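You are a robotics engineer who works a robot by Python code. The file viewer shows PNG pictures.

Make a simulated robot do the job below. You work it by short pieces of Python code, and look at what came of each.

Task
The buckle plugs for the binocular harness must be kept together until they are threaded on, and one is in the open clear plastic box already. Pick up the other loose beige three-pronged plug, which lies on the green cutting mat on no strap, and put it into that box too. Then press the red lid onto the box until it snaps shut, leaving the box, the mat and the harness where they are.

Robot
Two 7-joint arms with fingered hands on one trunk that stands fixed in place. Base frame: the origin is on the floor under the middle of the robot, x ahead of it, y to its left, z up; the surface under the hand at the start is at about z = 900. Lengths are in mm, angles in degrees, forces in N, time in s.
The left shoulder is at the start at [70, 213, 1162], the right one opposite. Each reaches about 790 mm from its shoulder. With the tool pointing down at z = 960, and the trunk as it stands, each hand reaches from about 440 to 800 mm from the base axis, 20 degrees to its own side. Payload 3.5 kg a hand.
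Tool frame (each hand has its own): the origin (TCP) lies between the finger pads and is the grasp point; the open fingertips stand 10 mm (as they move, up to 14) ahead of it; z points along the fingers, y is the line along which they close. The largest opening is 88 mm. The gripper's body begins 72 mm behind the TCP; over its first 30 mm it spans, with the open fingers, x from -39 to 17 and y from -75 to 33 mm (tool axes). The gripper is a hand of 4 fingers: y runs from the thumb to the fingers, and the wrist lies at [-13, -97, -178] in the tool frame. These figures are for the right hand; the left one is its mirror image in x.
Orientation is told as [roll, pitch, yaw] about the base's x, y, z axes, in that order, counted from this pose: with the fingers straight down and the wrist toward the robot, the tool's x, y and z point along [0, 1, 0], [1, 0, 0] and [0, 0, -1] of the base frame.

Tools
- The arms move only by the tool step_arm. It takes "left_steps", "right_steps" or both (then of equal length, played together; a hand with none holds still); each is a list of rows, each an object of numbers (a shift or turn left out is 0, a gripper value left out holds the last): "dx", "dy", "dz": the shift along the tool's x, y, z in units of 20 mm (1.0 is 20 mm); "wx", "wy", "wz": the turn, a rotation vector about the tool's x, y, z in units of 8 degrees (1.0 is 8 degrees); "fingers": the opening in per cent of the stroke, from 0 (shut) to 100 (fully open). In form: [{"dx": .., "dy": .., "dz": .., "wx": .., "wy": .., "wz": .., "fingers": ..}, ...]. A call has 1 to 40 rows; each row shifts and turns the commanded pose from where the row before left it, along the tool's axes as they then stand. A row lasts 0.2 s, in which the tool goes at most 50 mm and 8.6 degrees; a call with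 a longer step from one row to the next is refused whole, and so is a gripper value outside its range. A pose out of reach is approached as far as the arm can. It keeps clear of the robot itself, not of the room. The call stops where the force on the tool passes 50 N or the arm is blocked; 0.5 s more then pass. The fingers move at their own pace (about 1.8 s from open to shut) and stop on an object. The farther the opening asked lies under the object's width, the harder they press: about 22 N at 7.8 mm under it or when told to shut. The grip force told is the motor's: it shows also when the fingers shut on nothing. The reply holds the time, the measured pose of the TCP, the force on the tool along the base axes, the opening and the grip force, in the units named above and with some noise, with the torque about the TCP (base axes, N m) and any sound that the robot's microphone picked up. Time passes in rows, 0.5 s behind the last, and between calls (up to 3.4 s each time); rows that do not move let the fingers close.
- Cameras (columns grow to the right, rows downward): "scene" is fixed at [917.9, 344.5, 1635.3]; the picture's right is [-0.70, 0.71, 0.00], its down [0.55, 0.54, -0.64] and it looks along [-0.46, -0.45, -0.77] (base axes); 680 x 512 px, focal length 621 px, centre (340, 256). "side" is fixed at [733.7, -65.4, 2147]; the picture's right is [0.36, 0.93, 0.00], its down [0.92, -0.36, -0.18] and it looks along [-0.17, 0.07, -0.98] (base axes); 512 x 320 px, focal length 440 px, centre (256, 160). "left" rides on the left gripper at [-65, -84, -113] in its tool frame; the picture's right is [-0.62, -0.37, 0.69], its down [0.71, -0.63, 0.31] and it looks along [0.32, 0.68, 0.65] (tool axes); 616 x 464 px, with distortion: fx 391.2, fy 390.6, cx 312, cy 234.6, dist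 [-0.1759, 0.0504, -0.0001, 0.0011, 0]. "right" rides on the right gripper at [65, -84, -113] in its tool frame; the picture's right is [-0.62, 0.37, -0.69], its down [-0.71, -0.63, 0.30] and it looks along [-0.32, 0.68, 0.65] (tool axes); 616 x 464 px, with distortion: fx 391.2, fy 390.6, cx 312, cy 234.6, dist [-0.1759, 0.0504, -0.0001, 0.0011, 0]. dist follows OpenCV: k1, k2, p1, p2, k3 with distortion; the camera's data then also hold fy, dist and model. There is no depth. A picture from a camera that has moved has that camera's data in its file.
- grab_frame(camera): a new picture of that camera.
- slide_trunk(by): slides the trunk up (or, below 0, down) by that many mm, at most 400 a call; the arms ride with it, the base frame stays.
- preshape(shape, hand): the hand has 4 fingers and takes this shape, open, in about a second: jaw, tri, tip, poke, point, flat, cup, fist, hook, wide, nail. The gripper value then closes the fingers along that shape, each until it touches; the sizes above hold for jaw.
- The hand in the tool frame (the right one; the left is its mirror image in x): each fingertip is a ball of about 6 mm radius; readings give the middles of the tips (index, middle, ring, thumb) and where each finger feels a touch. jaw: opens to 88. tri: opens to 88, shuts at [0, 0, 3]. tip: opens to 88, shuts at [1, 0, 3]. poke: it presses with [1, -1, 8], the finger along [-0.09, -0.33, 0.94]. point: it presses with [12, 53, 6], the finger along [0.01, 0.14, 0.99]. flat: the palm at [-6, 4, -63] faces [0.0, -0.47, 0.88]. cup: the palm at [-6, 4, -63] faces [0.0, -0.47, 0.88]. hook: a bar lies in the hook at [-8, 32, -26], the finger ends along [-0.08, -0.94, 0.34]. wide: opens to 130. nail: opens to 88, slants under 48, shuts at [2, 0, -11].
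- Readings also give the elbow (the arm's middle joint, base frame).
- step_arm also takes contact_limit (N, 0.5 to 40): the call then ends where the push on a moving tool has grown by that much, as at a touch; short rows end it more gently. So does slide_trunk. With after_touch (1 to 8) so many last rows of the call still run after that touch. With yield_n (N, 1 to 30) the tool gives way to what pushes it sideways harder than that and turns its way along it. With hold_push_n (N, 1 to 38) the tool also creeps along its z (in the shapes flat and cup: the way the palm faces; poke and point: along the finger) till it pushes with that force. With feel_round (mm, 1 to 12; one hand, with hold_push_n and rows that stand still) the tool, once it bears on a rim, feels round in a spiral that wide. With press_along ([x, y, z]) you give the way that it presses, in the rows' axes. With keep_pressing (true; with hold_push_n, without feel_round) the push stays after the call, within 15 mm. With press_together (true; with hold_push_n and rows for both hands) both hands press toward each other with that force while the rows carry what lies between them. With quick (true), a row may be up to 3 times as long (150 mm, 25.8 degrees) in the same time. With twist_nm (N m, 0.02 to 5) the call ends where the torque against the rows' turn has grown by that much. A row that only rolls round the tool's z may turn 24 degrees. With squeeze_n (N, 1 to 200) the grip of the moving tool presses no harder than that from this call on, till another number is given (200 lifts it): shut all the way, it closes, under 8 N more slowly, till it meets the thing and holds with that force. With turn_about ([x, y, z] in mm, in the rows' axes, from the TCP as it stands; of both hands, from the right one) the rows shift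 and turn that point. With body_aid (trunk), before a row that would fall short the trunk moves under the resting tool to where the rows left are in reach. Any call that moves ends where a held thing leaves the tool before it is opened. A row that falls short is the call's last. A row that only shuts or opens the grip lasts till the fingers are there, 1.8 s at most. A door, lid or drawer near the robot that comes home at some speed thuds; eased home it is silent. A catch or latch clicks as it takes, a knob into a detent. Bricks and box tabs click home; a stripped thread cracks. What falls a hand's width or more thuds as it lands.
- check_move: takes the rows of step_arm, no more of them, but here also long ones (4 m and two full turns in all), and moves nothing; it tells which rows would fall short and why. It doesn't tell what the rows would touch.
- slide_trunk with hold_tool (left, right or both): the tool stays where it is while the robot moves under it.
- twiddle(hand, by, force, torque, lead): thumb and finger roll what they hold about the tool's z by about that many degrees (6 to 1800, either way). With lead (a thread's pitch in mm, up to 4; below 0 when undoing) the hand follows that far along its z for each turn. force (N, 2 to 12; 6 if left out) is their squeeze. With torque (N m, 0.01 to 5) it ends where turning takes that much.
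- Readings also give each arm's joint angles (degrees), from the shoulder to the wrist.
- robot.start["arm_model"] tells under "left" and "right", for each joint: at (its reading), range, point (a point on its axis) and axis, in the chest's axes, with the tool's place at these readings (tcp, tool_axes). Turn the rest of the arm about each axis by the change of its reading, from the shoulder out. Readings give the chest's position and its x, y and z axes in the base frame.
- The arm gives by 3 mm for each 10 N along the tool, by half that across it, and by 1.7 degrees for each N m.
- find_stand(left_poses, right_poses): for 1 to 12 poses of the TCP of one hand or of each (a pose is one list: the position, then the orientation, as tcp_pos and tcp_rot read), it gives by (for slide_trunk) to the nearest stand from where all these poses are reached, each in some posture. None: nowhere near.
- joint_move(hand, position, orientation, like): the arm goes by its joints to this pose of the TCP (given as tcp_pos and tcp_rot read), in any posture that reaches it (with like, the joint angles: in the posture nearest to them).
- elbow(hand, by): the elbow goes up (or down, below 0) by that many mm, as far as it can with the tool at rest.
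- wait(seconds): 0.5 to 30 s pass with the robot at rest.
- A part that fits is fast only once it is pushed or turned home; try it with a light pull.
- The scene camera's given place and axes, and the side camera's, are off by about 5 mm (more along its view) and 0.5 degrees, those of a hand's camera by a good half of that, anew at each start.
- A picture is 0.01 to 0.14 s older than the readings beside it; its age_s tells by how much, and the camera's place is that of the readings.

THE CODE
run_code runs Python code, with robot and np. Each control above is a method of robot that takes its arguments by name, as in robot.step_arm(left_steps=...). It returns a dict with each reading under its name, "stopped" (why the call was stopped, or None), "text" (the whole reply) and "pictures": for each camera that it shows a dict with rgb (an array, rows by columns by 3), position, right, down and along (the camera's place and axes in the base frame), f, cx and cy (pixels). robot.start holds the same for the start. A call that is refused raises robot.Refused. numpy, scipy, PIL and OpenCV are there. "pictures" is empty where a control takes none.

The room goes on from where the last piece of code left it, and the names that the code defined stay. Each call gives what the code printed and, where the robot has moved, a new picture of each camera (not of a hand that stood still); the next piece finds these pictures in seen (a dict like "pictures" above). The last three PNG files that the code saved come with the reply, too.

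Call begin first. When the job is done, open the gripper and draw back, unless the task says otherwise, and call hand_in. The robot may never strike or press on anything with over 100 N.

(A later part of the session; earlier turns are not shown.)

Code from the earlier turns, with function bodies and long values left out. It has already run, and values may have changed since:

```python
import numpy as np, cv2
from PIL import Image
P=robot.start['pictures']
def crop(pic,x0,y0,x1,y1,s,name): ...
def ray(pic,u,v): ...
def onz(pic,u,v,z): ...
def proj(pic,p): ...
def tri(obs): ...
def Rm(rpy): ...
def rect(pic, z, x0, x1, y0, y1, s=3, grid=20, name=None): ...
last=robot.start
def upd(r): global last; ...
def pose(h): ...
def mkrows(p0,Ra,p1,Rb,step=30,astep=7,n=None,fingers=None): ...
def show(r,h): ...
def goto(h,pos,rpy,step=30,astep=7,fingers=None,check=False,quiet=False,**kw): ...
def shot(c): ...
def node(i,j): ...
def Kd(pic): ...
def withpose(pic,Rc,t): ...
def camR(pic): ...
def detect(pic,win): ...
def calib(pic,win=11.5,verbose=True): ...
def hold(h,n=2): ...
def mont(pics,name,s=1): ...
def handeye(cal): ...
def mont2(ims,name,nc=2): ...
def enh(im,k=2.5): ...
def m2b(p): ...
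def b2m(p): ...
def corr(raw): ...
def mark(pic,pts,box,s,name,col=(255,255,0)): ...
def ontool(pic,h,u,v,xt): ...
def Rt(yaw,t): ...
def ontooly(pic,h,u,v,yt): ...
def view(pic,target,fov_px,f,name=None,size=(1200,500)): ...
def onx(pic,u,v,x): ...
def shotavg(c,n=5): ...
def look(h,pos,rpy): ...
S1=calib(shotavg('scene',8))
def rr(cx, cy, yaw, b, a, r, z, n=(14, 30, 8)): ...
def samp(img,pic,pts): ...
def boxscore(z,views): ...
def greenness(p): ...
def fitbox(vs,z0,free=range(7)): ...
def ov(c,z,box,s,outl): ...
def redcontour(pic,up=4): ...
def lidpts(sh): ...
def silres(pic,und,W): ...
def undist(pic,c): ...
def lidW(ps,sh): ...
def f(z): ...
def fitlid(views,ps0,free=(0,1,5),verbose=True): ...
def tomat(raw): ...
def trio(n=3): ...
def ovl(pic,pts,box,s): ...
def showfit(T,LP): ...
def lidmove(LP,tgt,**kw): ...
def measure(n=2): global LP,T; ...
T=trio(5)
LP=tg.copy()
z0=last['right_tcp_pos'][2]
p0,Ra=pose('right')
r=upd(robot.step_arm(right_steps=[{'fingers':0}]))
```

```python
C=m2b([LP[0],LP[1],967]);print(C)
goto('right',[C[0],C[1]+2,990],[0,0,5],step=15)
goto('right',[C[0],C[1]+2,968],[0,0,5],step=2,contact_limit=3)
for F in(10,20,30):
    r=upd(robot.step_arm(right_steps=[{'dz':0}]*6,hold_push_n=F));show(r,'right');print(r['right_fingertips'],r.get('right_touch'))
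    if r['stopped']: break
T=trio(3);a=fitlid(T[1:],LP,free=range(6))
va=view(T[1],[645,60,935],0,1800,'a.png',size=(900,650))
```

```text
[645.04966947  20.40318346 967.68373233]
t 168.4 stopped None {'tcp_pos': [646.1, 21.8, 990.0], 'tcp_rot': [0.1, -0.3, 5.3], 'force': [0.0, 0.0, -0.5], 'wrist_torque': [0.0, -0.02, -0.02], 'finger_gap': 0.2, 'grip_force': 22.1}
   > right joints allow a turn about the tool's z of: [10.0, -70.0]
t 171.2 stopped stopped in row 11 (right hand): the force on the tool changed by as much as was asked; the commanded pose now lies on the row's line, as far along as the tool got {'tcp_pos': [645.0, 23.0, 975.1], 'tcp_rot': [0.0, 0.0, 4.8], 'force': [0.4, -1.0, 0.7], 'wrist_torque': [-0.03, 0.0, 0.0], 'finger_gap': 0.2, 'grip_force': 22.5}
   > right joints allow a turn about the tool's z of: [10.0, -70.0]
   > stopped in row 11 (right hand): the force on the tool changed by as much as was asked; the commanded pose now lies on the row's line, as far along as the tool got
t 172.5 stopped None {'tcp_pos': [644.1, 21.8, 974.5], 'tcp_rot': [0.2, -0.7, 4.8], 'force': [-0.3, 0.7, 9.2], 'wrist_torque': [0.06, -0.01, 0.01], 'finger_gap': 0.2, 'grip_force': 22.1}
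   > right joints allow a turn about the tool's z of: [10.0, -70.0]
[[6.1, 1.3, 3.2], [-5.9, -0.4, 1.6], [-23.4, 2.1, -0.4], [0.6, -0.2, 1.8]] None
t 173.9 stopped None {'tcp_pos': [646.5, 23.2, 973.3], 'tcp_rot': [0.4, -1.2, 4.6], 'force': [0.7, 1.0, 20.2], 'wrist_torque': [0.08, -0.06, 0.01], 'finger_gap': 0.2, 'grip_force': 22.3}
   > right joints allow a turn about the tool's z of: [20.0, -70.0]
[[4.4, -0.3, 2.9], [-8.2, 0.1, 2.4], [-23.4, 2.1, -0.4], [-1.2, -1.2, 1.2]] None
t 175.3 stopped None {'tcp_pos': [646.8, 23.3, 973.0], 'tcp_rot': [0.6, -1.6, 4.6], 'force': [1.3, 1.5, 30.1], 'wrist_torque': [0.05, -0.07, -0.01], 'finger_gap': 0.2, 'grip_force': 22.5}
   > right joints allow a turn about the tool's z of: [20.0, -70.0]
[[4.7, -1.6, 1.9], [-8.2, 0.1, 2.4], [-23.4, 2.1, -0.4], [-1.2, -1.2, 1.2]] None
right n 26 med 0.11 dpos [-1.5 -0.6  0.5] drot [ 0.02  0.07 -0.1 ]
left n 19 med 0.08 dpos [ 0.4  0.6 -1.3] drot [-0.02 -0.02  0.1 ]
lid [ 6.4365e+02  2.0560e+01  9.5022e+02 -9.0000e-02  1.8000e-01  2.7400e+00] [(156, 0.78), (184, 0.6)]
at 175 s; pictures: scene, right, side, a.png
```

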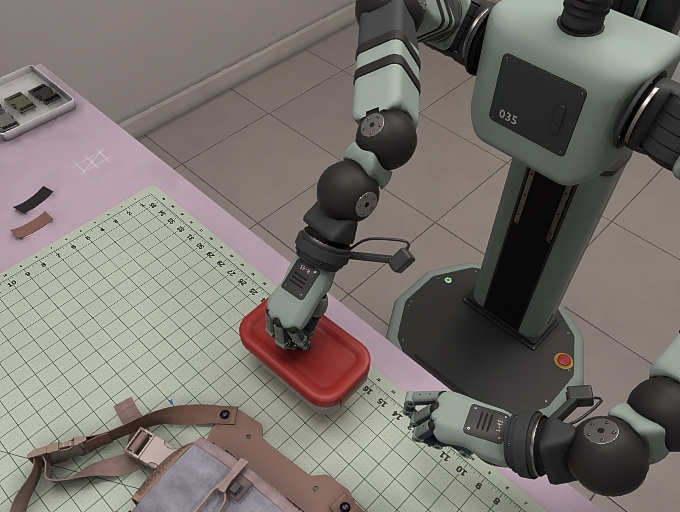

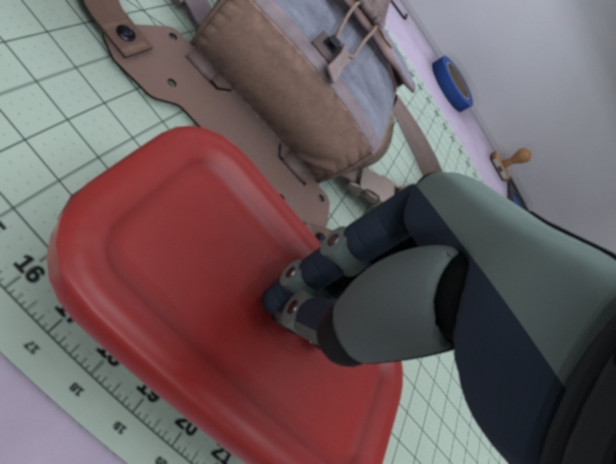

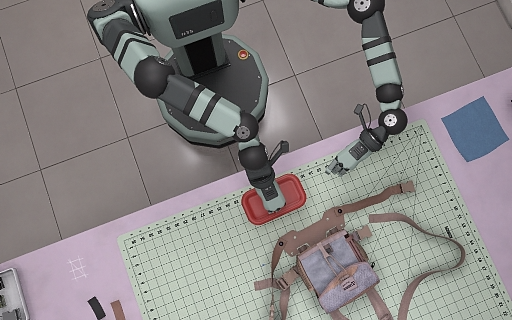

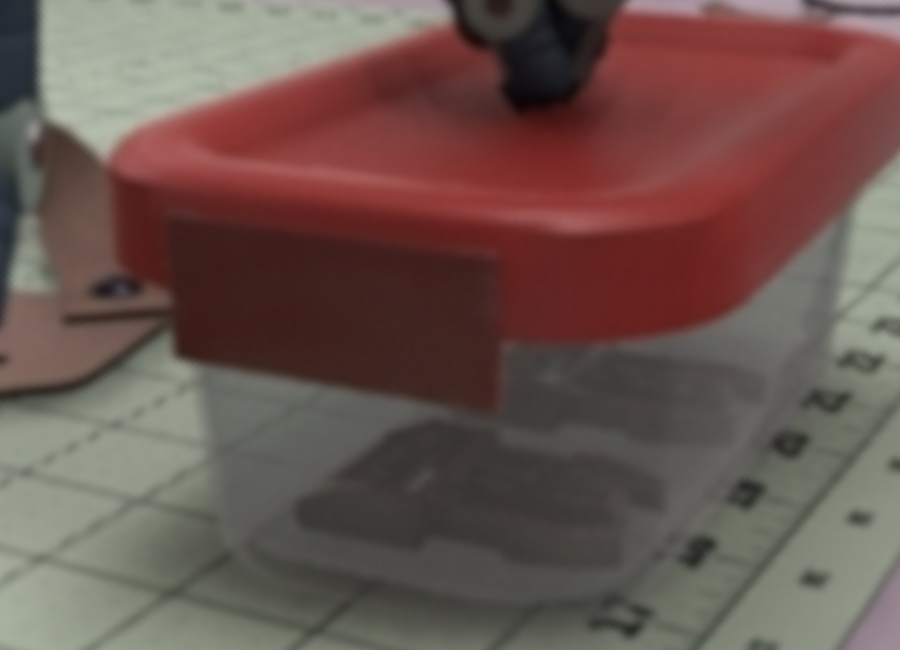

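```python
r=upd(robot.step_arm(right_steps=[{'dz':-0.15}]*5));show(r,'right')
goto('right',[C[0],C[1]+2,1030],[0,-3,2.7],step=15)
r=upd(robot.preshape(shape='wide',hand='right'))
r=upd(robot.step_arm(right_steps=[{'fingers':90}]));show(r,'right')
goto('right',[C[0],C[1]+1,985],[0,-3,2.7],step=15)
goto('right',[C[0],C[1]+1,955.5],[0,-3,2.7],step=5,contact_limit=3)
r=hold('right',2);show(r,'right')
```

```text
t 176.8 stopped None {'tcp_pos': [646.8, 23.8, 973.4], 'tcp_rot': [0.3, -0.7, 4.7], 'force': [1.8, 0.5, 8.0], 'wrist_torque': [0.02, -0.02, 0.0], 'finger_gap': 0.2, 'grip_force': 22.0}
   > right joints allow a turn about the tool's z of: [10.0, -70.0]
t 178.0 stopped None {'tcp_pos': [640.5, 20.4, 1025.1], 'tcp_rot': [-0.3, -2.2, 2.9], 'force': [0.0, -0.2, -0.5], 'wrist_torque': [0.01, 0.0, -0.03], 'finger_gap': 0.2, 'grip_force': 22.1}
   > right joints allow a turn about the tool's z of: [10.0, -70.0]
t 180.2 stopped None {'tcp_pos': [642.4, 20.6, 1026.5], 'tcp_rot': [-0.2, -2.3, 2.9], 'force': [1.1, -0.7, 0.7], 'wrist_torque': [-0.01, 0.04, 0.0], 'finger_gap': 117.8, 'grip_force': 0.0}
   > right joints allow a turn about the tool's z of: [10.0, -70.0]
t 181.8 stopped None {'tcp_pos': [645.7, 22.7, 984.8], 'tcp_rot': [-0.3, -2.9, 2.8], 'force': [-1.0, 0.0, 0.2], 'wrist_torque': [0.01, 0.02, 0.0], 'finger_gap': 118.2, 'grip_force': 0.1}
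   > right joints allow a turn about the tool's z of: [10.0, -80.0]
t 183.4 stopped None {'tcp_pos': [644.7, 19.7, 955.7], 'tcp_rot': [-0.2, -3.3, 2.4], 'force': [0.3, 1.0, 0.3], 'wrist_torque': [0.02, -0.02, 0.05], 'finger_gap': 118.2, 'grip_force': 0.0}
   > right joints allow a turn about the tool's z of: [20.0, -80.0]
t 184.1 stopped None {'tcp_pos': [644.3, 20.3, 954.7], 'tcp_rot': [-0.2, -3.2, 2.4], 'force': [-0.2, -0.4, 0.3], 'wrist_torque': [0.03, 0.04, 0.03], 'finger_gap': 118.3, 'grip_force': 0.0}
   > right joints allow a turn about the tool's z of: [20.0, -80.0]
at 184 s; pictures: scene, right, side
```

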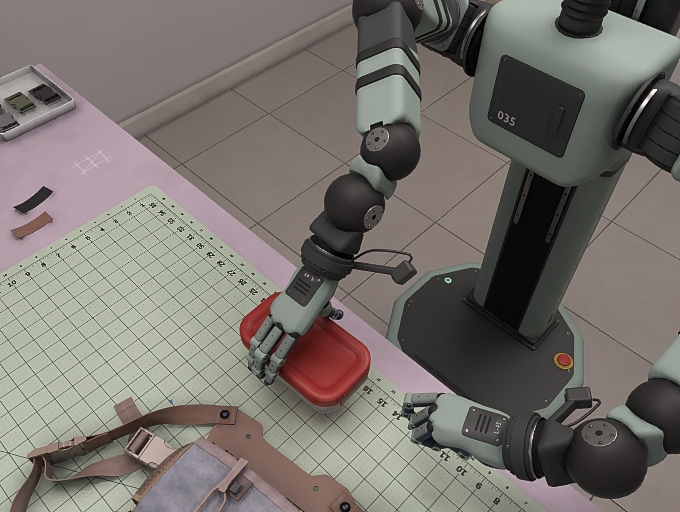

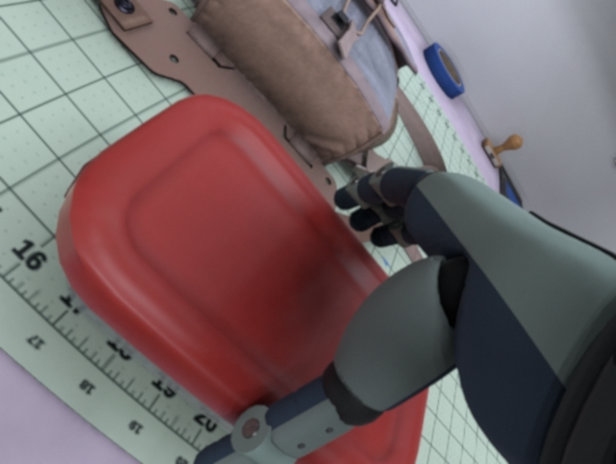

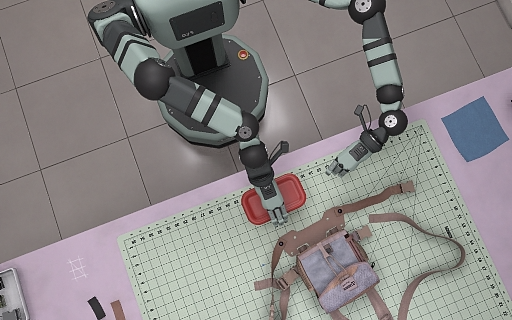

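```python
r=upd(robot.step_arm(right_steps=[{'fingers':80}],squeeze_n=4));show(r,'right')
r=upd(robot.step_arm(right_steps=[{'fingers':62}]+[{'dz':0}]*5,squeeze_n=4));show(r,'right');print(r.get('right_touch'))
T0=trio(3);a0=fitlid(T0[1:],LP,free=range(6))
p0,Ra=pose('right')
goto('right',p0+[0,0,7],Ra,step=1.2)
r=hold('right',3);show(r,'right');print(r.get('right_touch'))
T1=trio(3);a1=fitlid(T1[1:],LP+[0,0,4,0,0,0],free=range(6))
mont2([Image.fromarray(enh(view(t[1],[645,60,935],0,1500,None,size=(700,600))['rgb'],1.6)) for t in(T0,T1)],'a.png')
```

```text
t 186.4 stopped None {'tcp_pos': [644.5, 20.3, 954.8], 'tcp_rot': [-0.1, -3.3, 2.6], 'force': [-1.2, 0.0, 1.7], 'wrist_torque': [0.0, -0.02, 0.03], 'finger_gap': 101.4, 'grip_force': 1.4}
   > right joints allow a turn about the tool's z of: [20.0, -80.0]
t 187.7 stopped None {'tcp_pos': [643.9, 19.5, 955.2], 'tcp_rot': [0.0, -3.4, 2.3], 'force': [-0.6, -1.3, 2.5], 'wrist_torque': [0.0, -0.03, 0.04], 'finger_gap': 98.8, 'grip_force': 3.8}
   > right joints allow a turn about the tool's z of: [20.0, -80.0]
[[6.8, 49.7, -10.9], [-9.4, 47.6, 0.7], None, [0.7, -49.3, -7.4]]
right n 14 med 0.06 dpos [-0.3  0.4  0.6] drot [ 0.03 -0.06 -0.01]
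left n 21 med 0.1 dpos [ 1.  0. -0.] drot [0.06 0.   0.06]
lid [ 6.4322e+02  2.0530e+01  9.5045e+02 -1.3000e-01  1.9000e-01  2.3300e+00] [(145, 0.81), (186, 0.54)]
t 189.2 stopped None {'tcp_pos': [645.1, 19.9, 961.9], 'tcp_rot': [0.0, -3.4, 2.5], 'force': [0.2, 0.7, -1.0], 'wrist_torque': [0.0, -0.01, -0.01], 'finger_gap': 97.0, 'grip_force': 3.8}
   > right joints allow a turn about the tool's z of: [20.0, -80.0]
t 189.9 stopped None {'tcp_pos': [645.1, 19.7, 961.9], 'tcp_rot': [-0.1, -3.3, 2.5], 'force': [-0.1, 0.3, -1.0], 'wrist_torque': [0.05, -0.01, 0.01], 'finger_gap': 97.0, 'grip_force': 3.6}
   > right joints allow a turn about the tool's z of: [20.0, -80.0]
[[6.0, 47.3, -8.5], [-8.2, 48.1, 1.6], [-23.3, 48.0, -6.7], [-0.3, -48.7, -12.9]]
right n 12 med 0.05 dpos [-0.6  0.8 -0.6] drot [-0.06 -0.06  0.11]
left n 21 med 0.1 dpos [ 1.1  0.  -0.1] drot [ 0.08 -0.01  0.06]
lid [ 6.4426e+02  2.0240e+01  9.5575e+02 -2.2600e+00 -5.0000e-02  2.3900e+00] [(144, 0.79), (185, 0.54)]
at 190 s; pictures: scene, right, side, a.png
```

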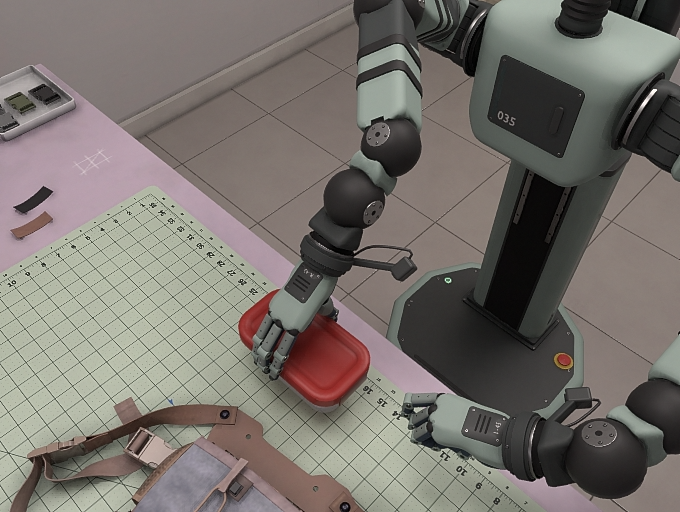

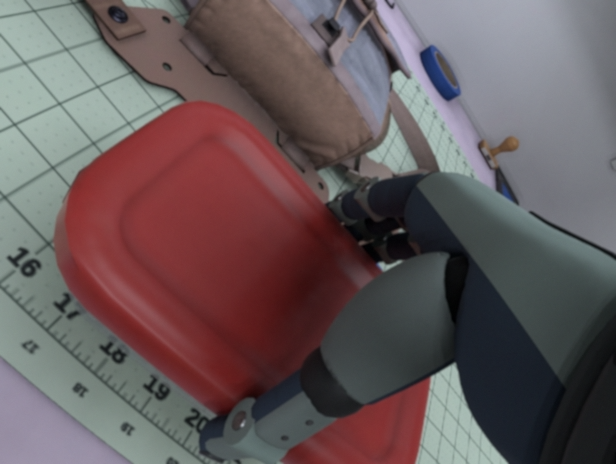

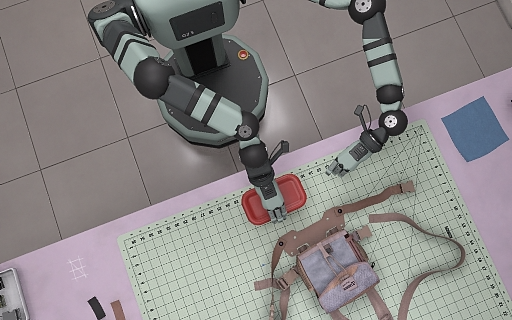

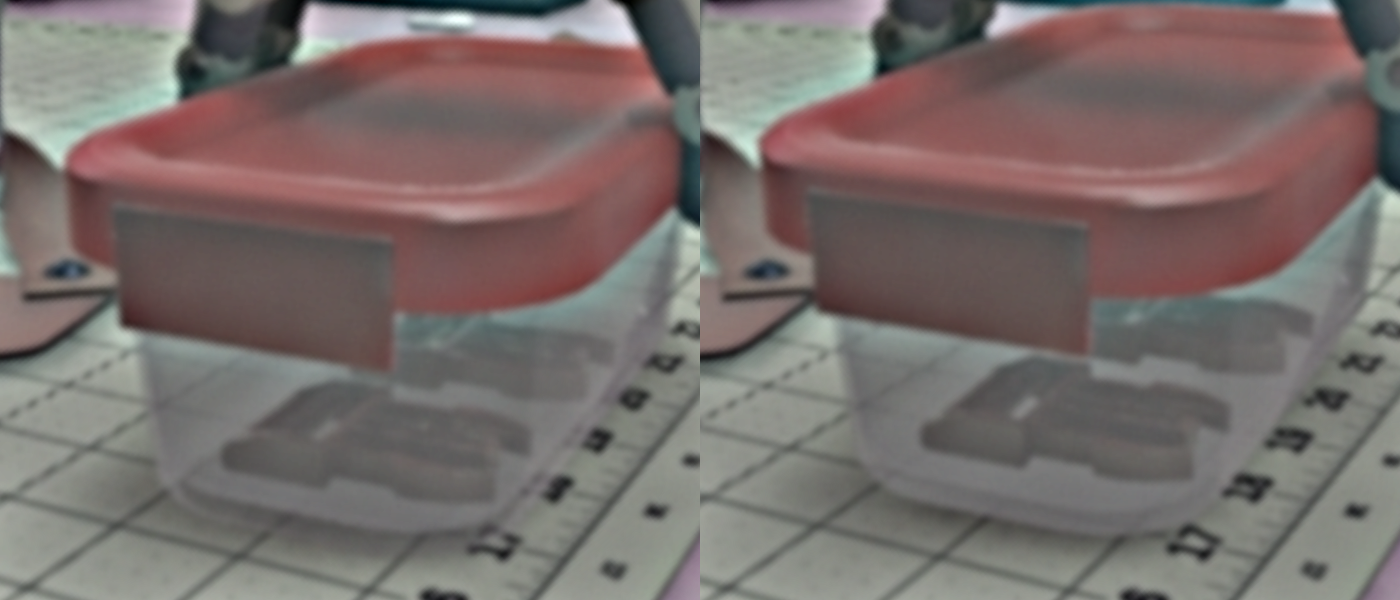

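```python
p1,Ra=pose('right')
goto('right',[p0[0]+0.7,p0[1]+1,p0[2]-1.0],Ra,step=1,contact_limit=3)
r=hold('right',2);show(r,'right')
a=fitlid(trio(2)[1:],LP,free=range(6))
if a[2]<951.5:
    r=upd(robot.step_arm(right_steps=[{'fingers':92},{'dz':0}]));show(r,'right')
    q,Ra=pose('right')
    goto('right',q+[0,0,30],Ra,step=8,contact_limit=3)
    goto('right',[645,10,1050],[0,0,8],step=15)
    hold('right');print(measure(4).round(2))
```

```text
t 192.3 stopped stopped in row 8 (right hand): the force on the tool changed by as much as was asked; the commanded pose now lies on the row's line, as far along as the tool got {'tcp_pos': [644.8, 19.9, 955.6], 'tcp_rot': [-0.1, -3.3, 2.5], 'force': [0.5, 0.0, -0.4], 'wrist_torque': [-0.02, -0.06, -0.02], 'finger_gap': 99.3, 'grip_force': 4.2}
   > right joints allow a turn about the tool's z of: [20.0, -80.0]
   > stopped in row 8 (right hand): the force on the tool changed by as much as was asked; the commanded pose now lies on the row's line, as far along as the tool got
t 192.8 stopped None {'tcp_pos': [644.4, 20.2, 955.7], 'tcp_rot': [-0.1, -3.3, 2.5], 'force': [0.5, -0.3, -0.1], 'wrist_torque': [-0.04, -0.05, 0.02], 'finger_gap': 99.3, 'grip_force': 4.0}
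   > right joints allow a turn about the tool's z of: [20.0, -80.0]
right n 15 med 0.09 dpos [ 0.3  0.5 -0.6] drot [-0.04 -0.04 -0.03]
left n 20 med 0.1 dpos [ 0.9 -0.1 -0. ] drot [ 0.12 -0.04  0.09]
lid [ 6.4337e+02  2.1100e+01  9.5033e+02 -9.0000e-02  1.5000e-01  2.1200e+00] [(149, 0.79), (185, 0.55)]
t 194.4 stopped None {'tcp_pos': [645.1, 20.5, 955.3], 'tcp_rot': [-0.1, -3.3, 2.5], 'force': [-0.4, -0.1, -1.1], 'wrist_torque': [-0.01, 0.0, -0.01], 'finger_gap': 120.4, 'grip_force': 0.0}
   > right joints allow a turn about the tool's z of: [20.0, -80.0]
t 196.2 stopped None {'tcp_pos': [643.9, 18.6, 987.8], 'tcp_rot': [-0.1, -3.3, 2.5], 'force': [0.4, -0.5, 0.2], 'wrist_torque': [-0.02, -0.03, -0.01], 'finger_gap': 120.3, 'grip_force': 0.2}
   > right joints allow a turn about the tool's z of: [10.0, -80.0]
t 198.2 stopped None {'tcp_pos': [646.1, 10.3, 1047.2], 'tcp_rot': [0.1, 0.4, 8.1], 'force': [-0.7, -0.3, -0.5], 'wrist_torque': [0.05, -0.01, -0.02], 'finger_gap': 120.3, 'grip_force': 0.0}
   > right joints allow a turn about the tool's z of: [10.0, -60.0]
right n 40 med 0.15 dpos [-0.6 -0.7 -0.6] drot [-0.    0.07  0.01]
left n 20 med 0.09 dpos [ 1.  -0.1  0. ] drot [ 0.11 -0.03  0.1 ]
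lid [ 6.4333e+02  2.1130e+01  9.5029e+02  1.0000e-02 -4.0000e-02  1.9300e+00] [(359, 0.81), (146, 0.9), (171, 0.65)]
lid [ 6.4338e+02  2.1690e+01  9.5035e+02 -5.0000e-02  1.8000e-01  1.9600e+00] [(146, 0.94), (171, 0.65)]
[ 6.4335e+02  2.1410e+01  9.5032e+02 -2.0000e-02  7.0000e-02  1.9500e+00]
at 199 s; pictures: scene, right, side
```

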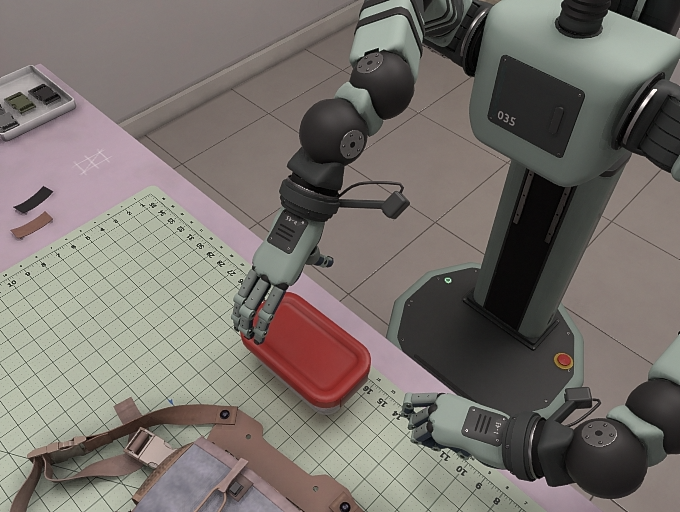

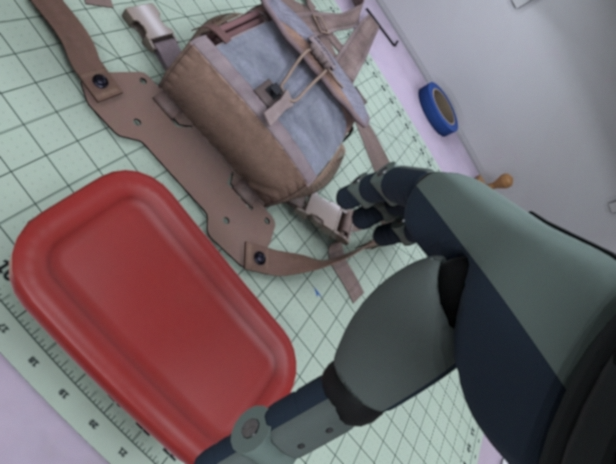

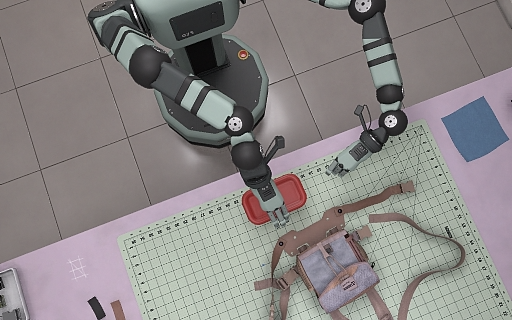

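```python
vb=view(T[1],[645,60,935],0,1600,'b.png',size=(900,600))
goto('right',[560,-200,1130],[0,0,5])
goto('left',[620,220,1060],[0,-15,-55],step=20)
goto('left',[560,260,1130],[0,0,-20])
r=upd(robot.preshape(shape='jaw',hand='left'));r=upd(robot.preshape(shape='jaw',hand='right'))
r=upd(robot.step_arm(left_steps=[{'fingers':100}],right_steps=[{'fingers':100}]));show(r,'left');show(r,'right')
e=shotavg('scene',3);s=shotavg('side',3)
print(fitlid([withpose(e,camR(S1),S1['position'])],LP,free=(0,1,5)).round(1))
Image.fromarray(np.vstack([np.hstack([P['scene']['rgb'],e['rgb']]),np.hstack([cv2.resize(P['side']['rgb'],(680,425)),cv2.resize(s['rgb'],(680,425))])])).save('a.png')
```

```text
t 201.6 stopped None {'tcp_pos': [557.8, -198.6, 1131.7], 'tcp_rot': [0.2, -0.1, 5.1], 'force': [-0.3, 0.4, 0.4], 'wrist_torque': [0.06, 0.0, -0.02], 'finger_gap': 120.3, 'grip_force': 0.0}
   > right joints allow a turn about the tool's z of: [70.0, -80.0]
t 203.3 stopped None {'tcp_pos': [617.8, 220.7, 1061.3], 'tcp_rot': [-0.2, -15.1, -55.1], 'force': [-0.6, 0.0, -1.0], 'wrist_torque': [-0.03, 0.05, 0.0], 'finger_gap': 38.8, 'grip_force': 0.0}
   > left joints allow a turn about the tool's z of: [40.0, -130.0]
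t 204.9 stopped None {'tcp_pos': [561.6, 256.8, 1130.9], 'tcp_rot': [0.4, 0.1, -19.8], 'force': [-0.1, 0.8, 0.4], 'wrist_torque': [-0.02, -0.01, 0.02], 'finger_gap': 38.8, 'grip_force': 0.0}
   > left joints allow a turn about the tool's z of: [60.0, -90.0]
t 207.0 stopped None {'tcp_pos': [561.8, 256.9, 1130.7], 'tcp_rot': [0.4, 0.1, -19.8], 'force': [0.4, 0.9, 0.4], 'wrist_torque': [0.0, -0.01, 0.01], 'finger_gap': 87.2, 'grip_force': 0.1}
   > left joints allow a turn about the tool's z of: [60.0, -90.0]
   > right joints allow a turn about the tool's z of: [70.0, -80.0]
t 207.0 stopped None {'tcp_pos': [558.9, -197.2, 1130.6], 'tcp_rot': [0.2, -0.2, 5.2], 'force': [0.2, 0.3, -0.1], 'wrist_torque': [0.02, 0.0, 0.02], 'finger_gap': 80.1, 'grip_force': 0.0}
   > left joints allow a turn about the tool's z of: [60.0, -90.0]
   > right joints allow a turn about the tool's z of: [70.0, -80.0]
lid [ 6.4329e+02  2.1270e+01  9.5032e+02 -2.0000e-02  7.0000e-02  1.8800e+00] [(155, 0.89)]
[ 6.433e+02  2.130e+01  9.503e+02 -0.000e+00  1.000e-01  1.900e+00]
at 207 s; pictures: scene, right, left, side, b.png, a.png
```

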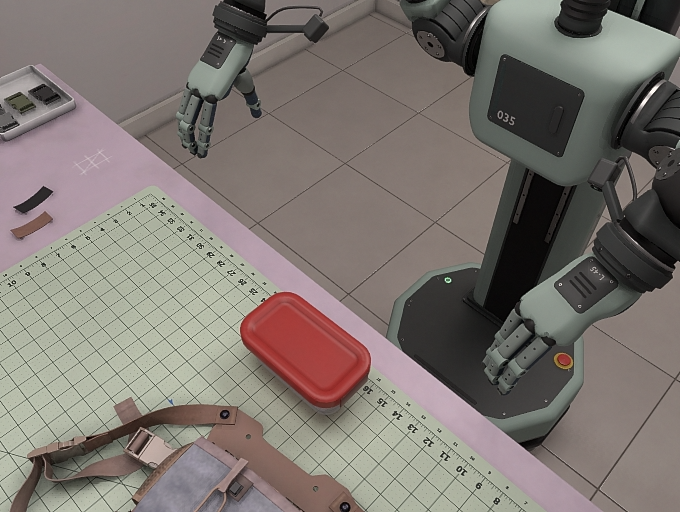

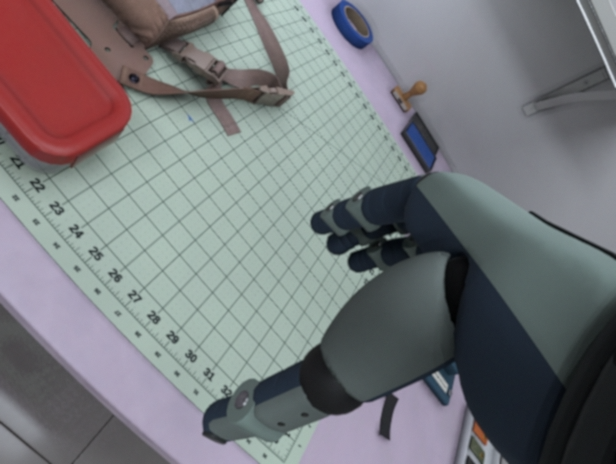

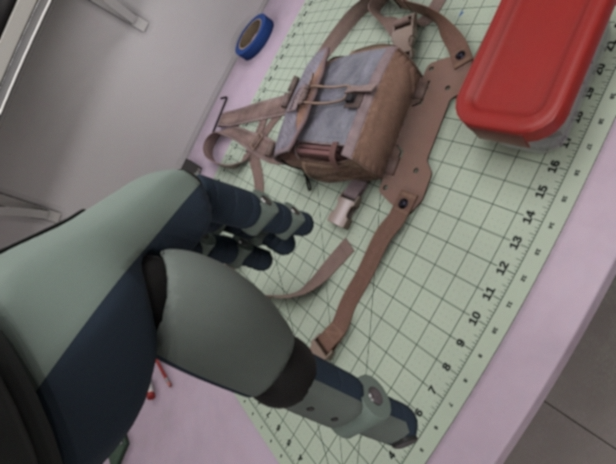

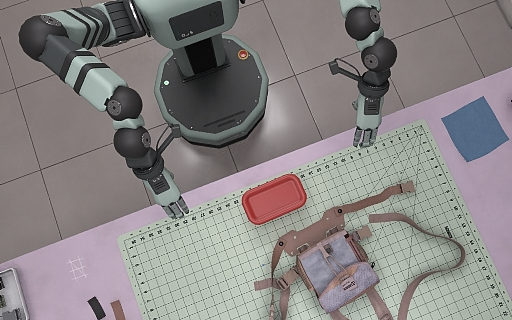

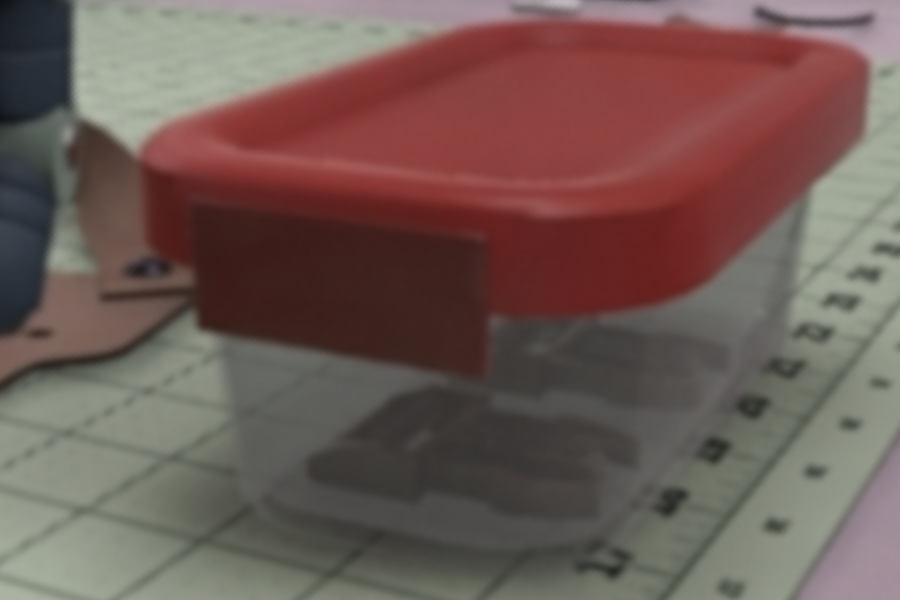

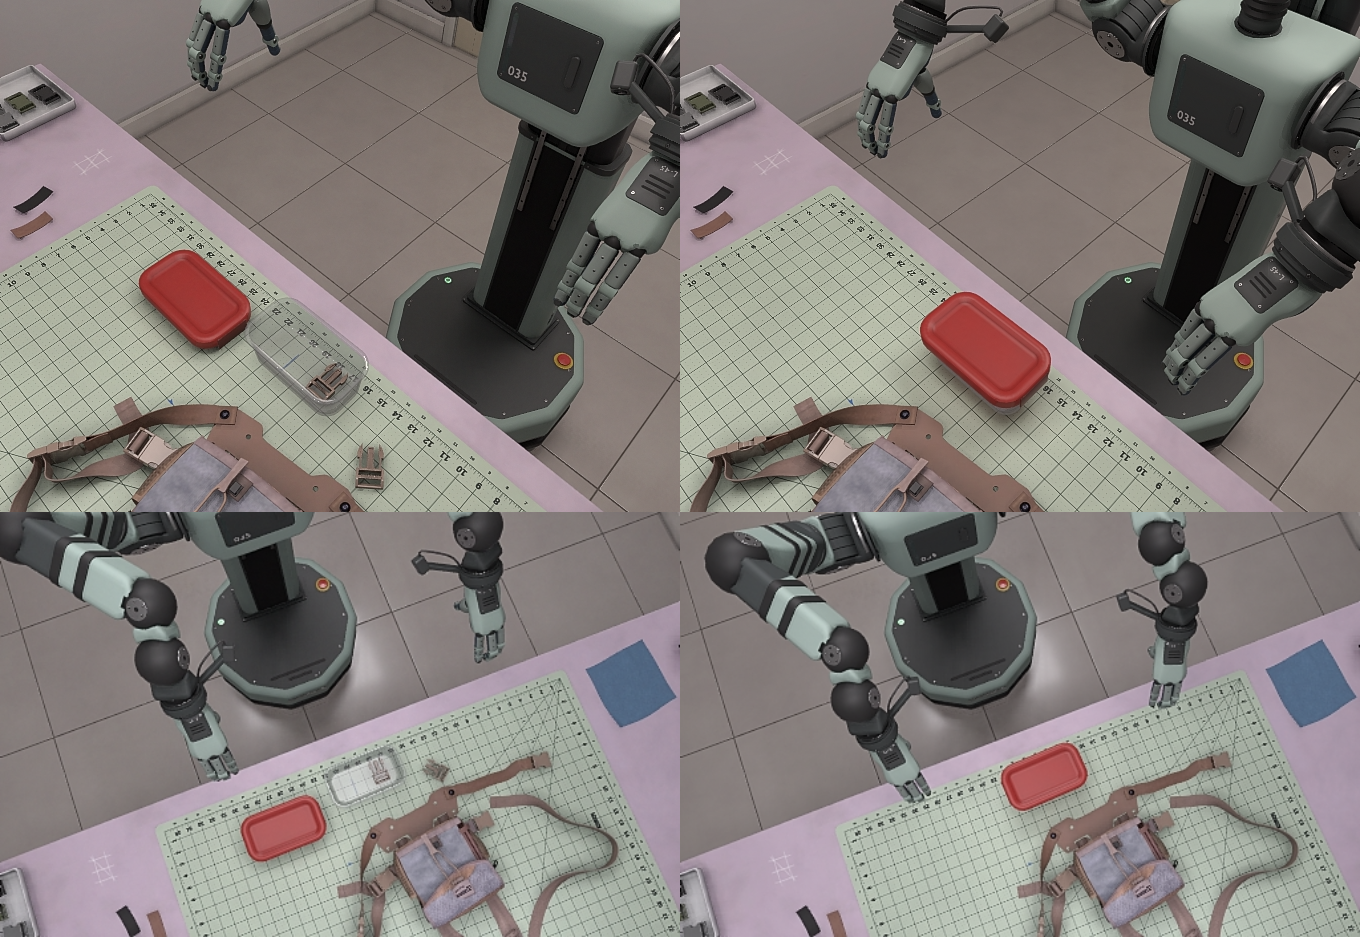

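Request:
hand_in()

```text
Handed in.
```

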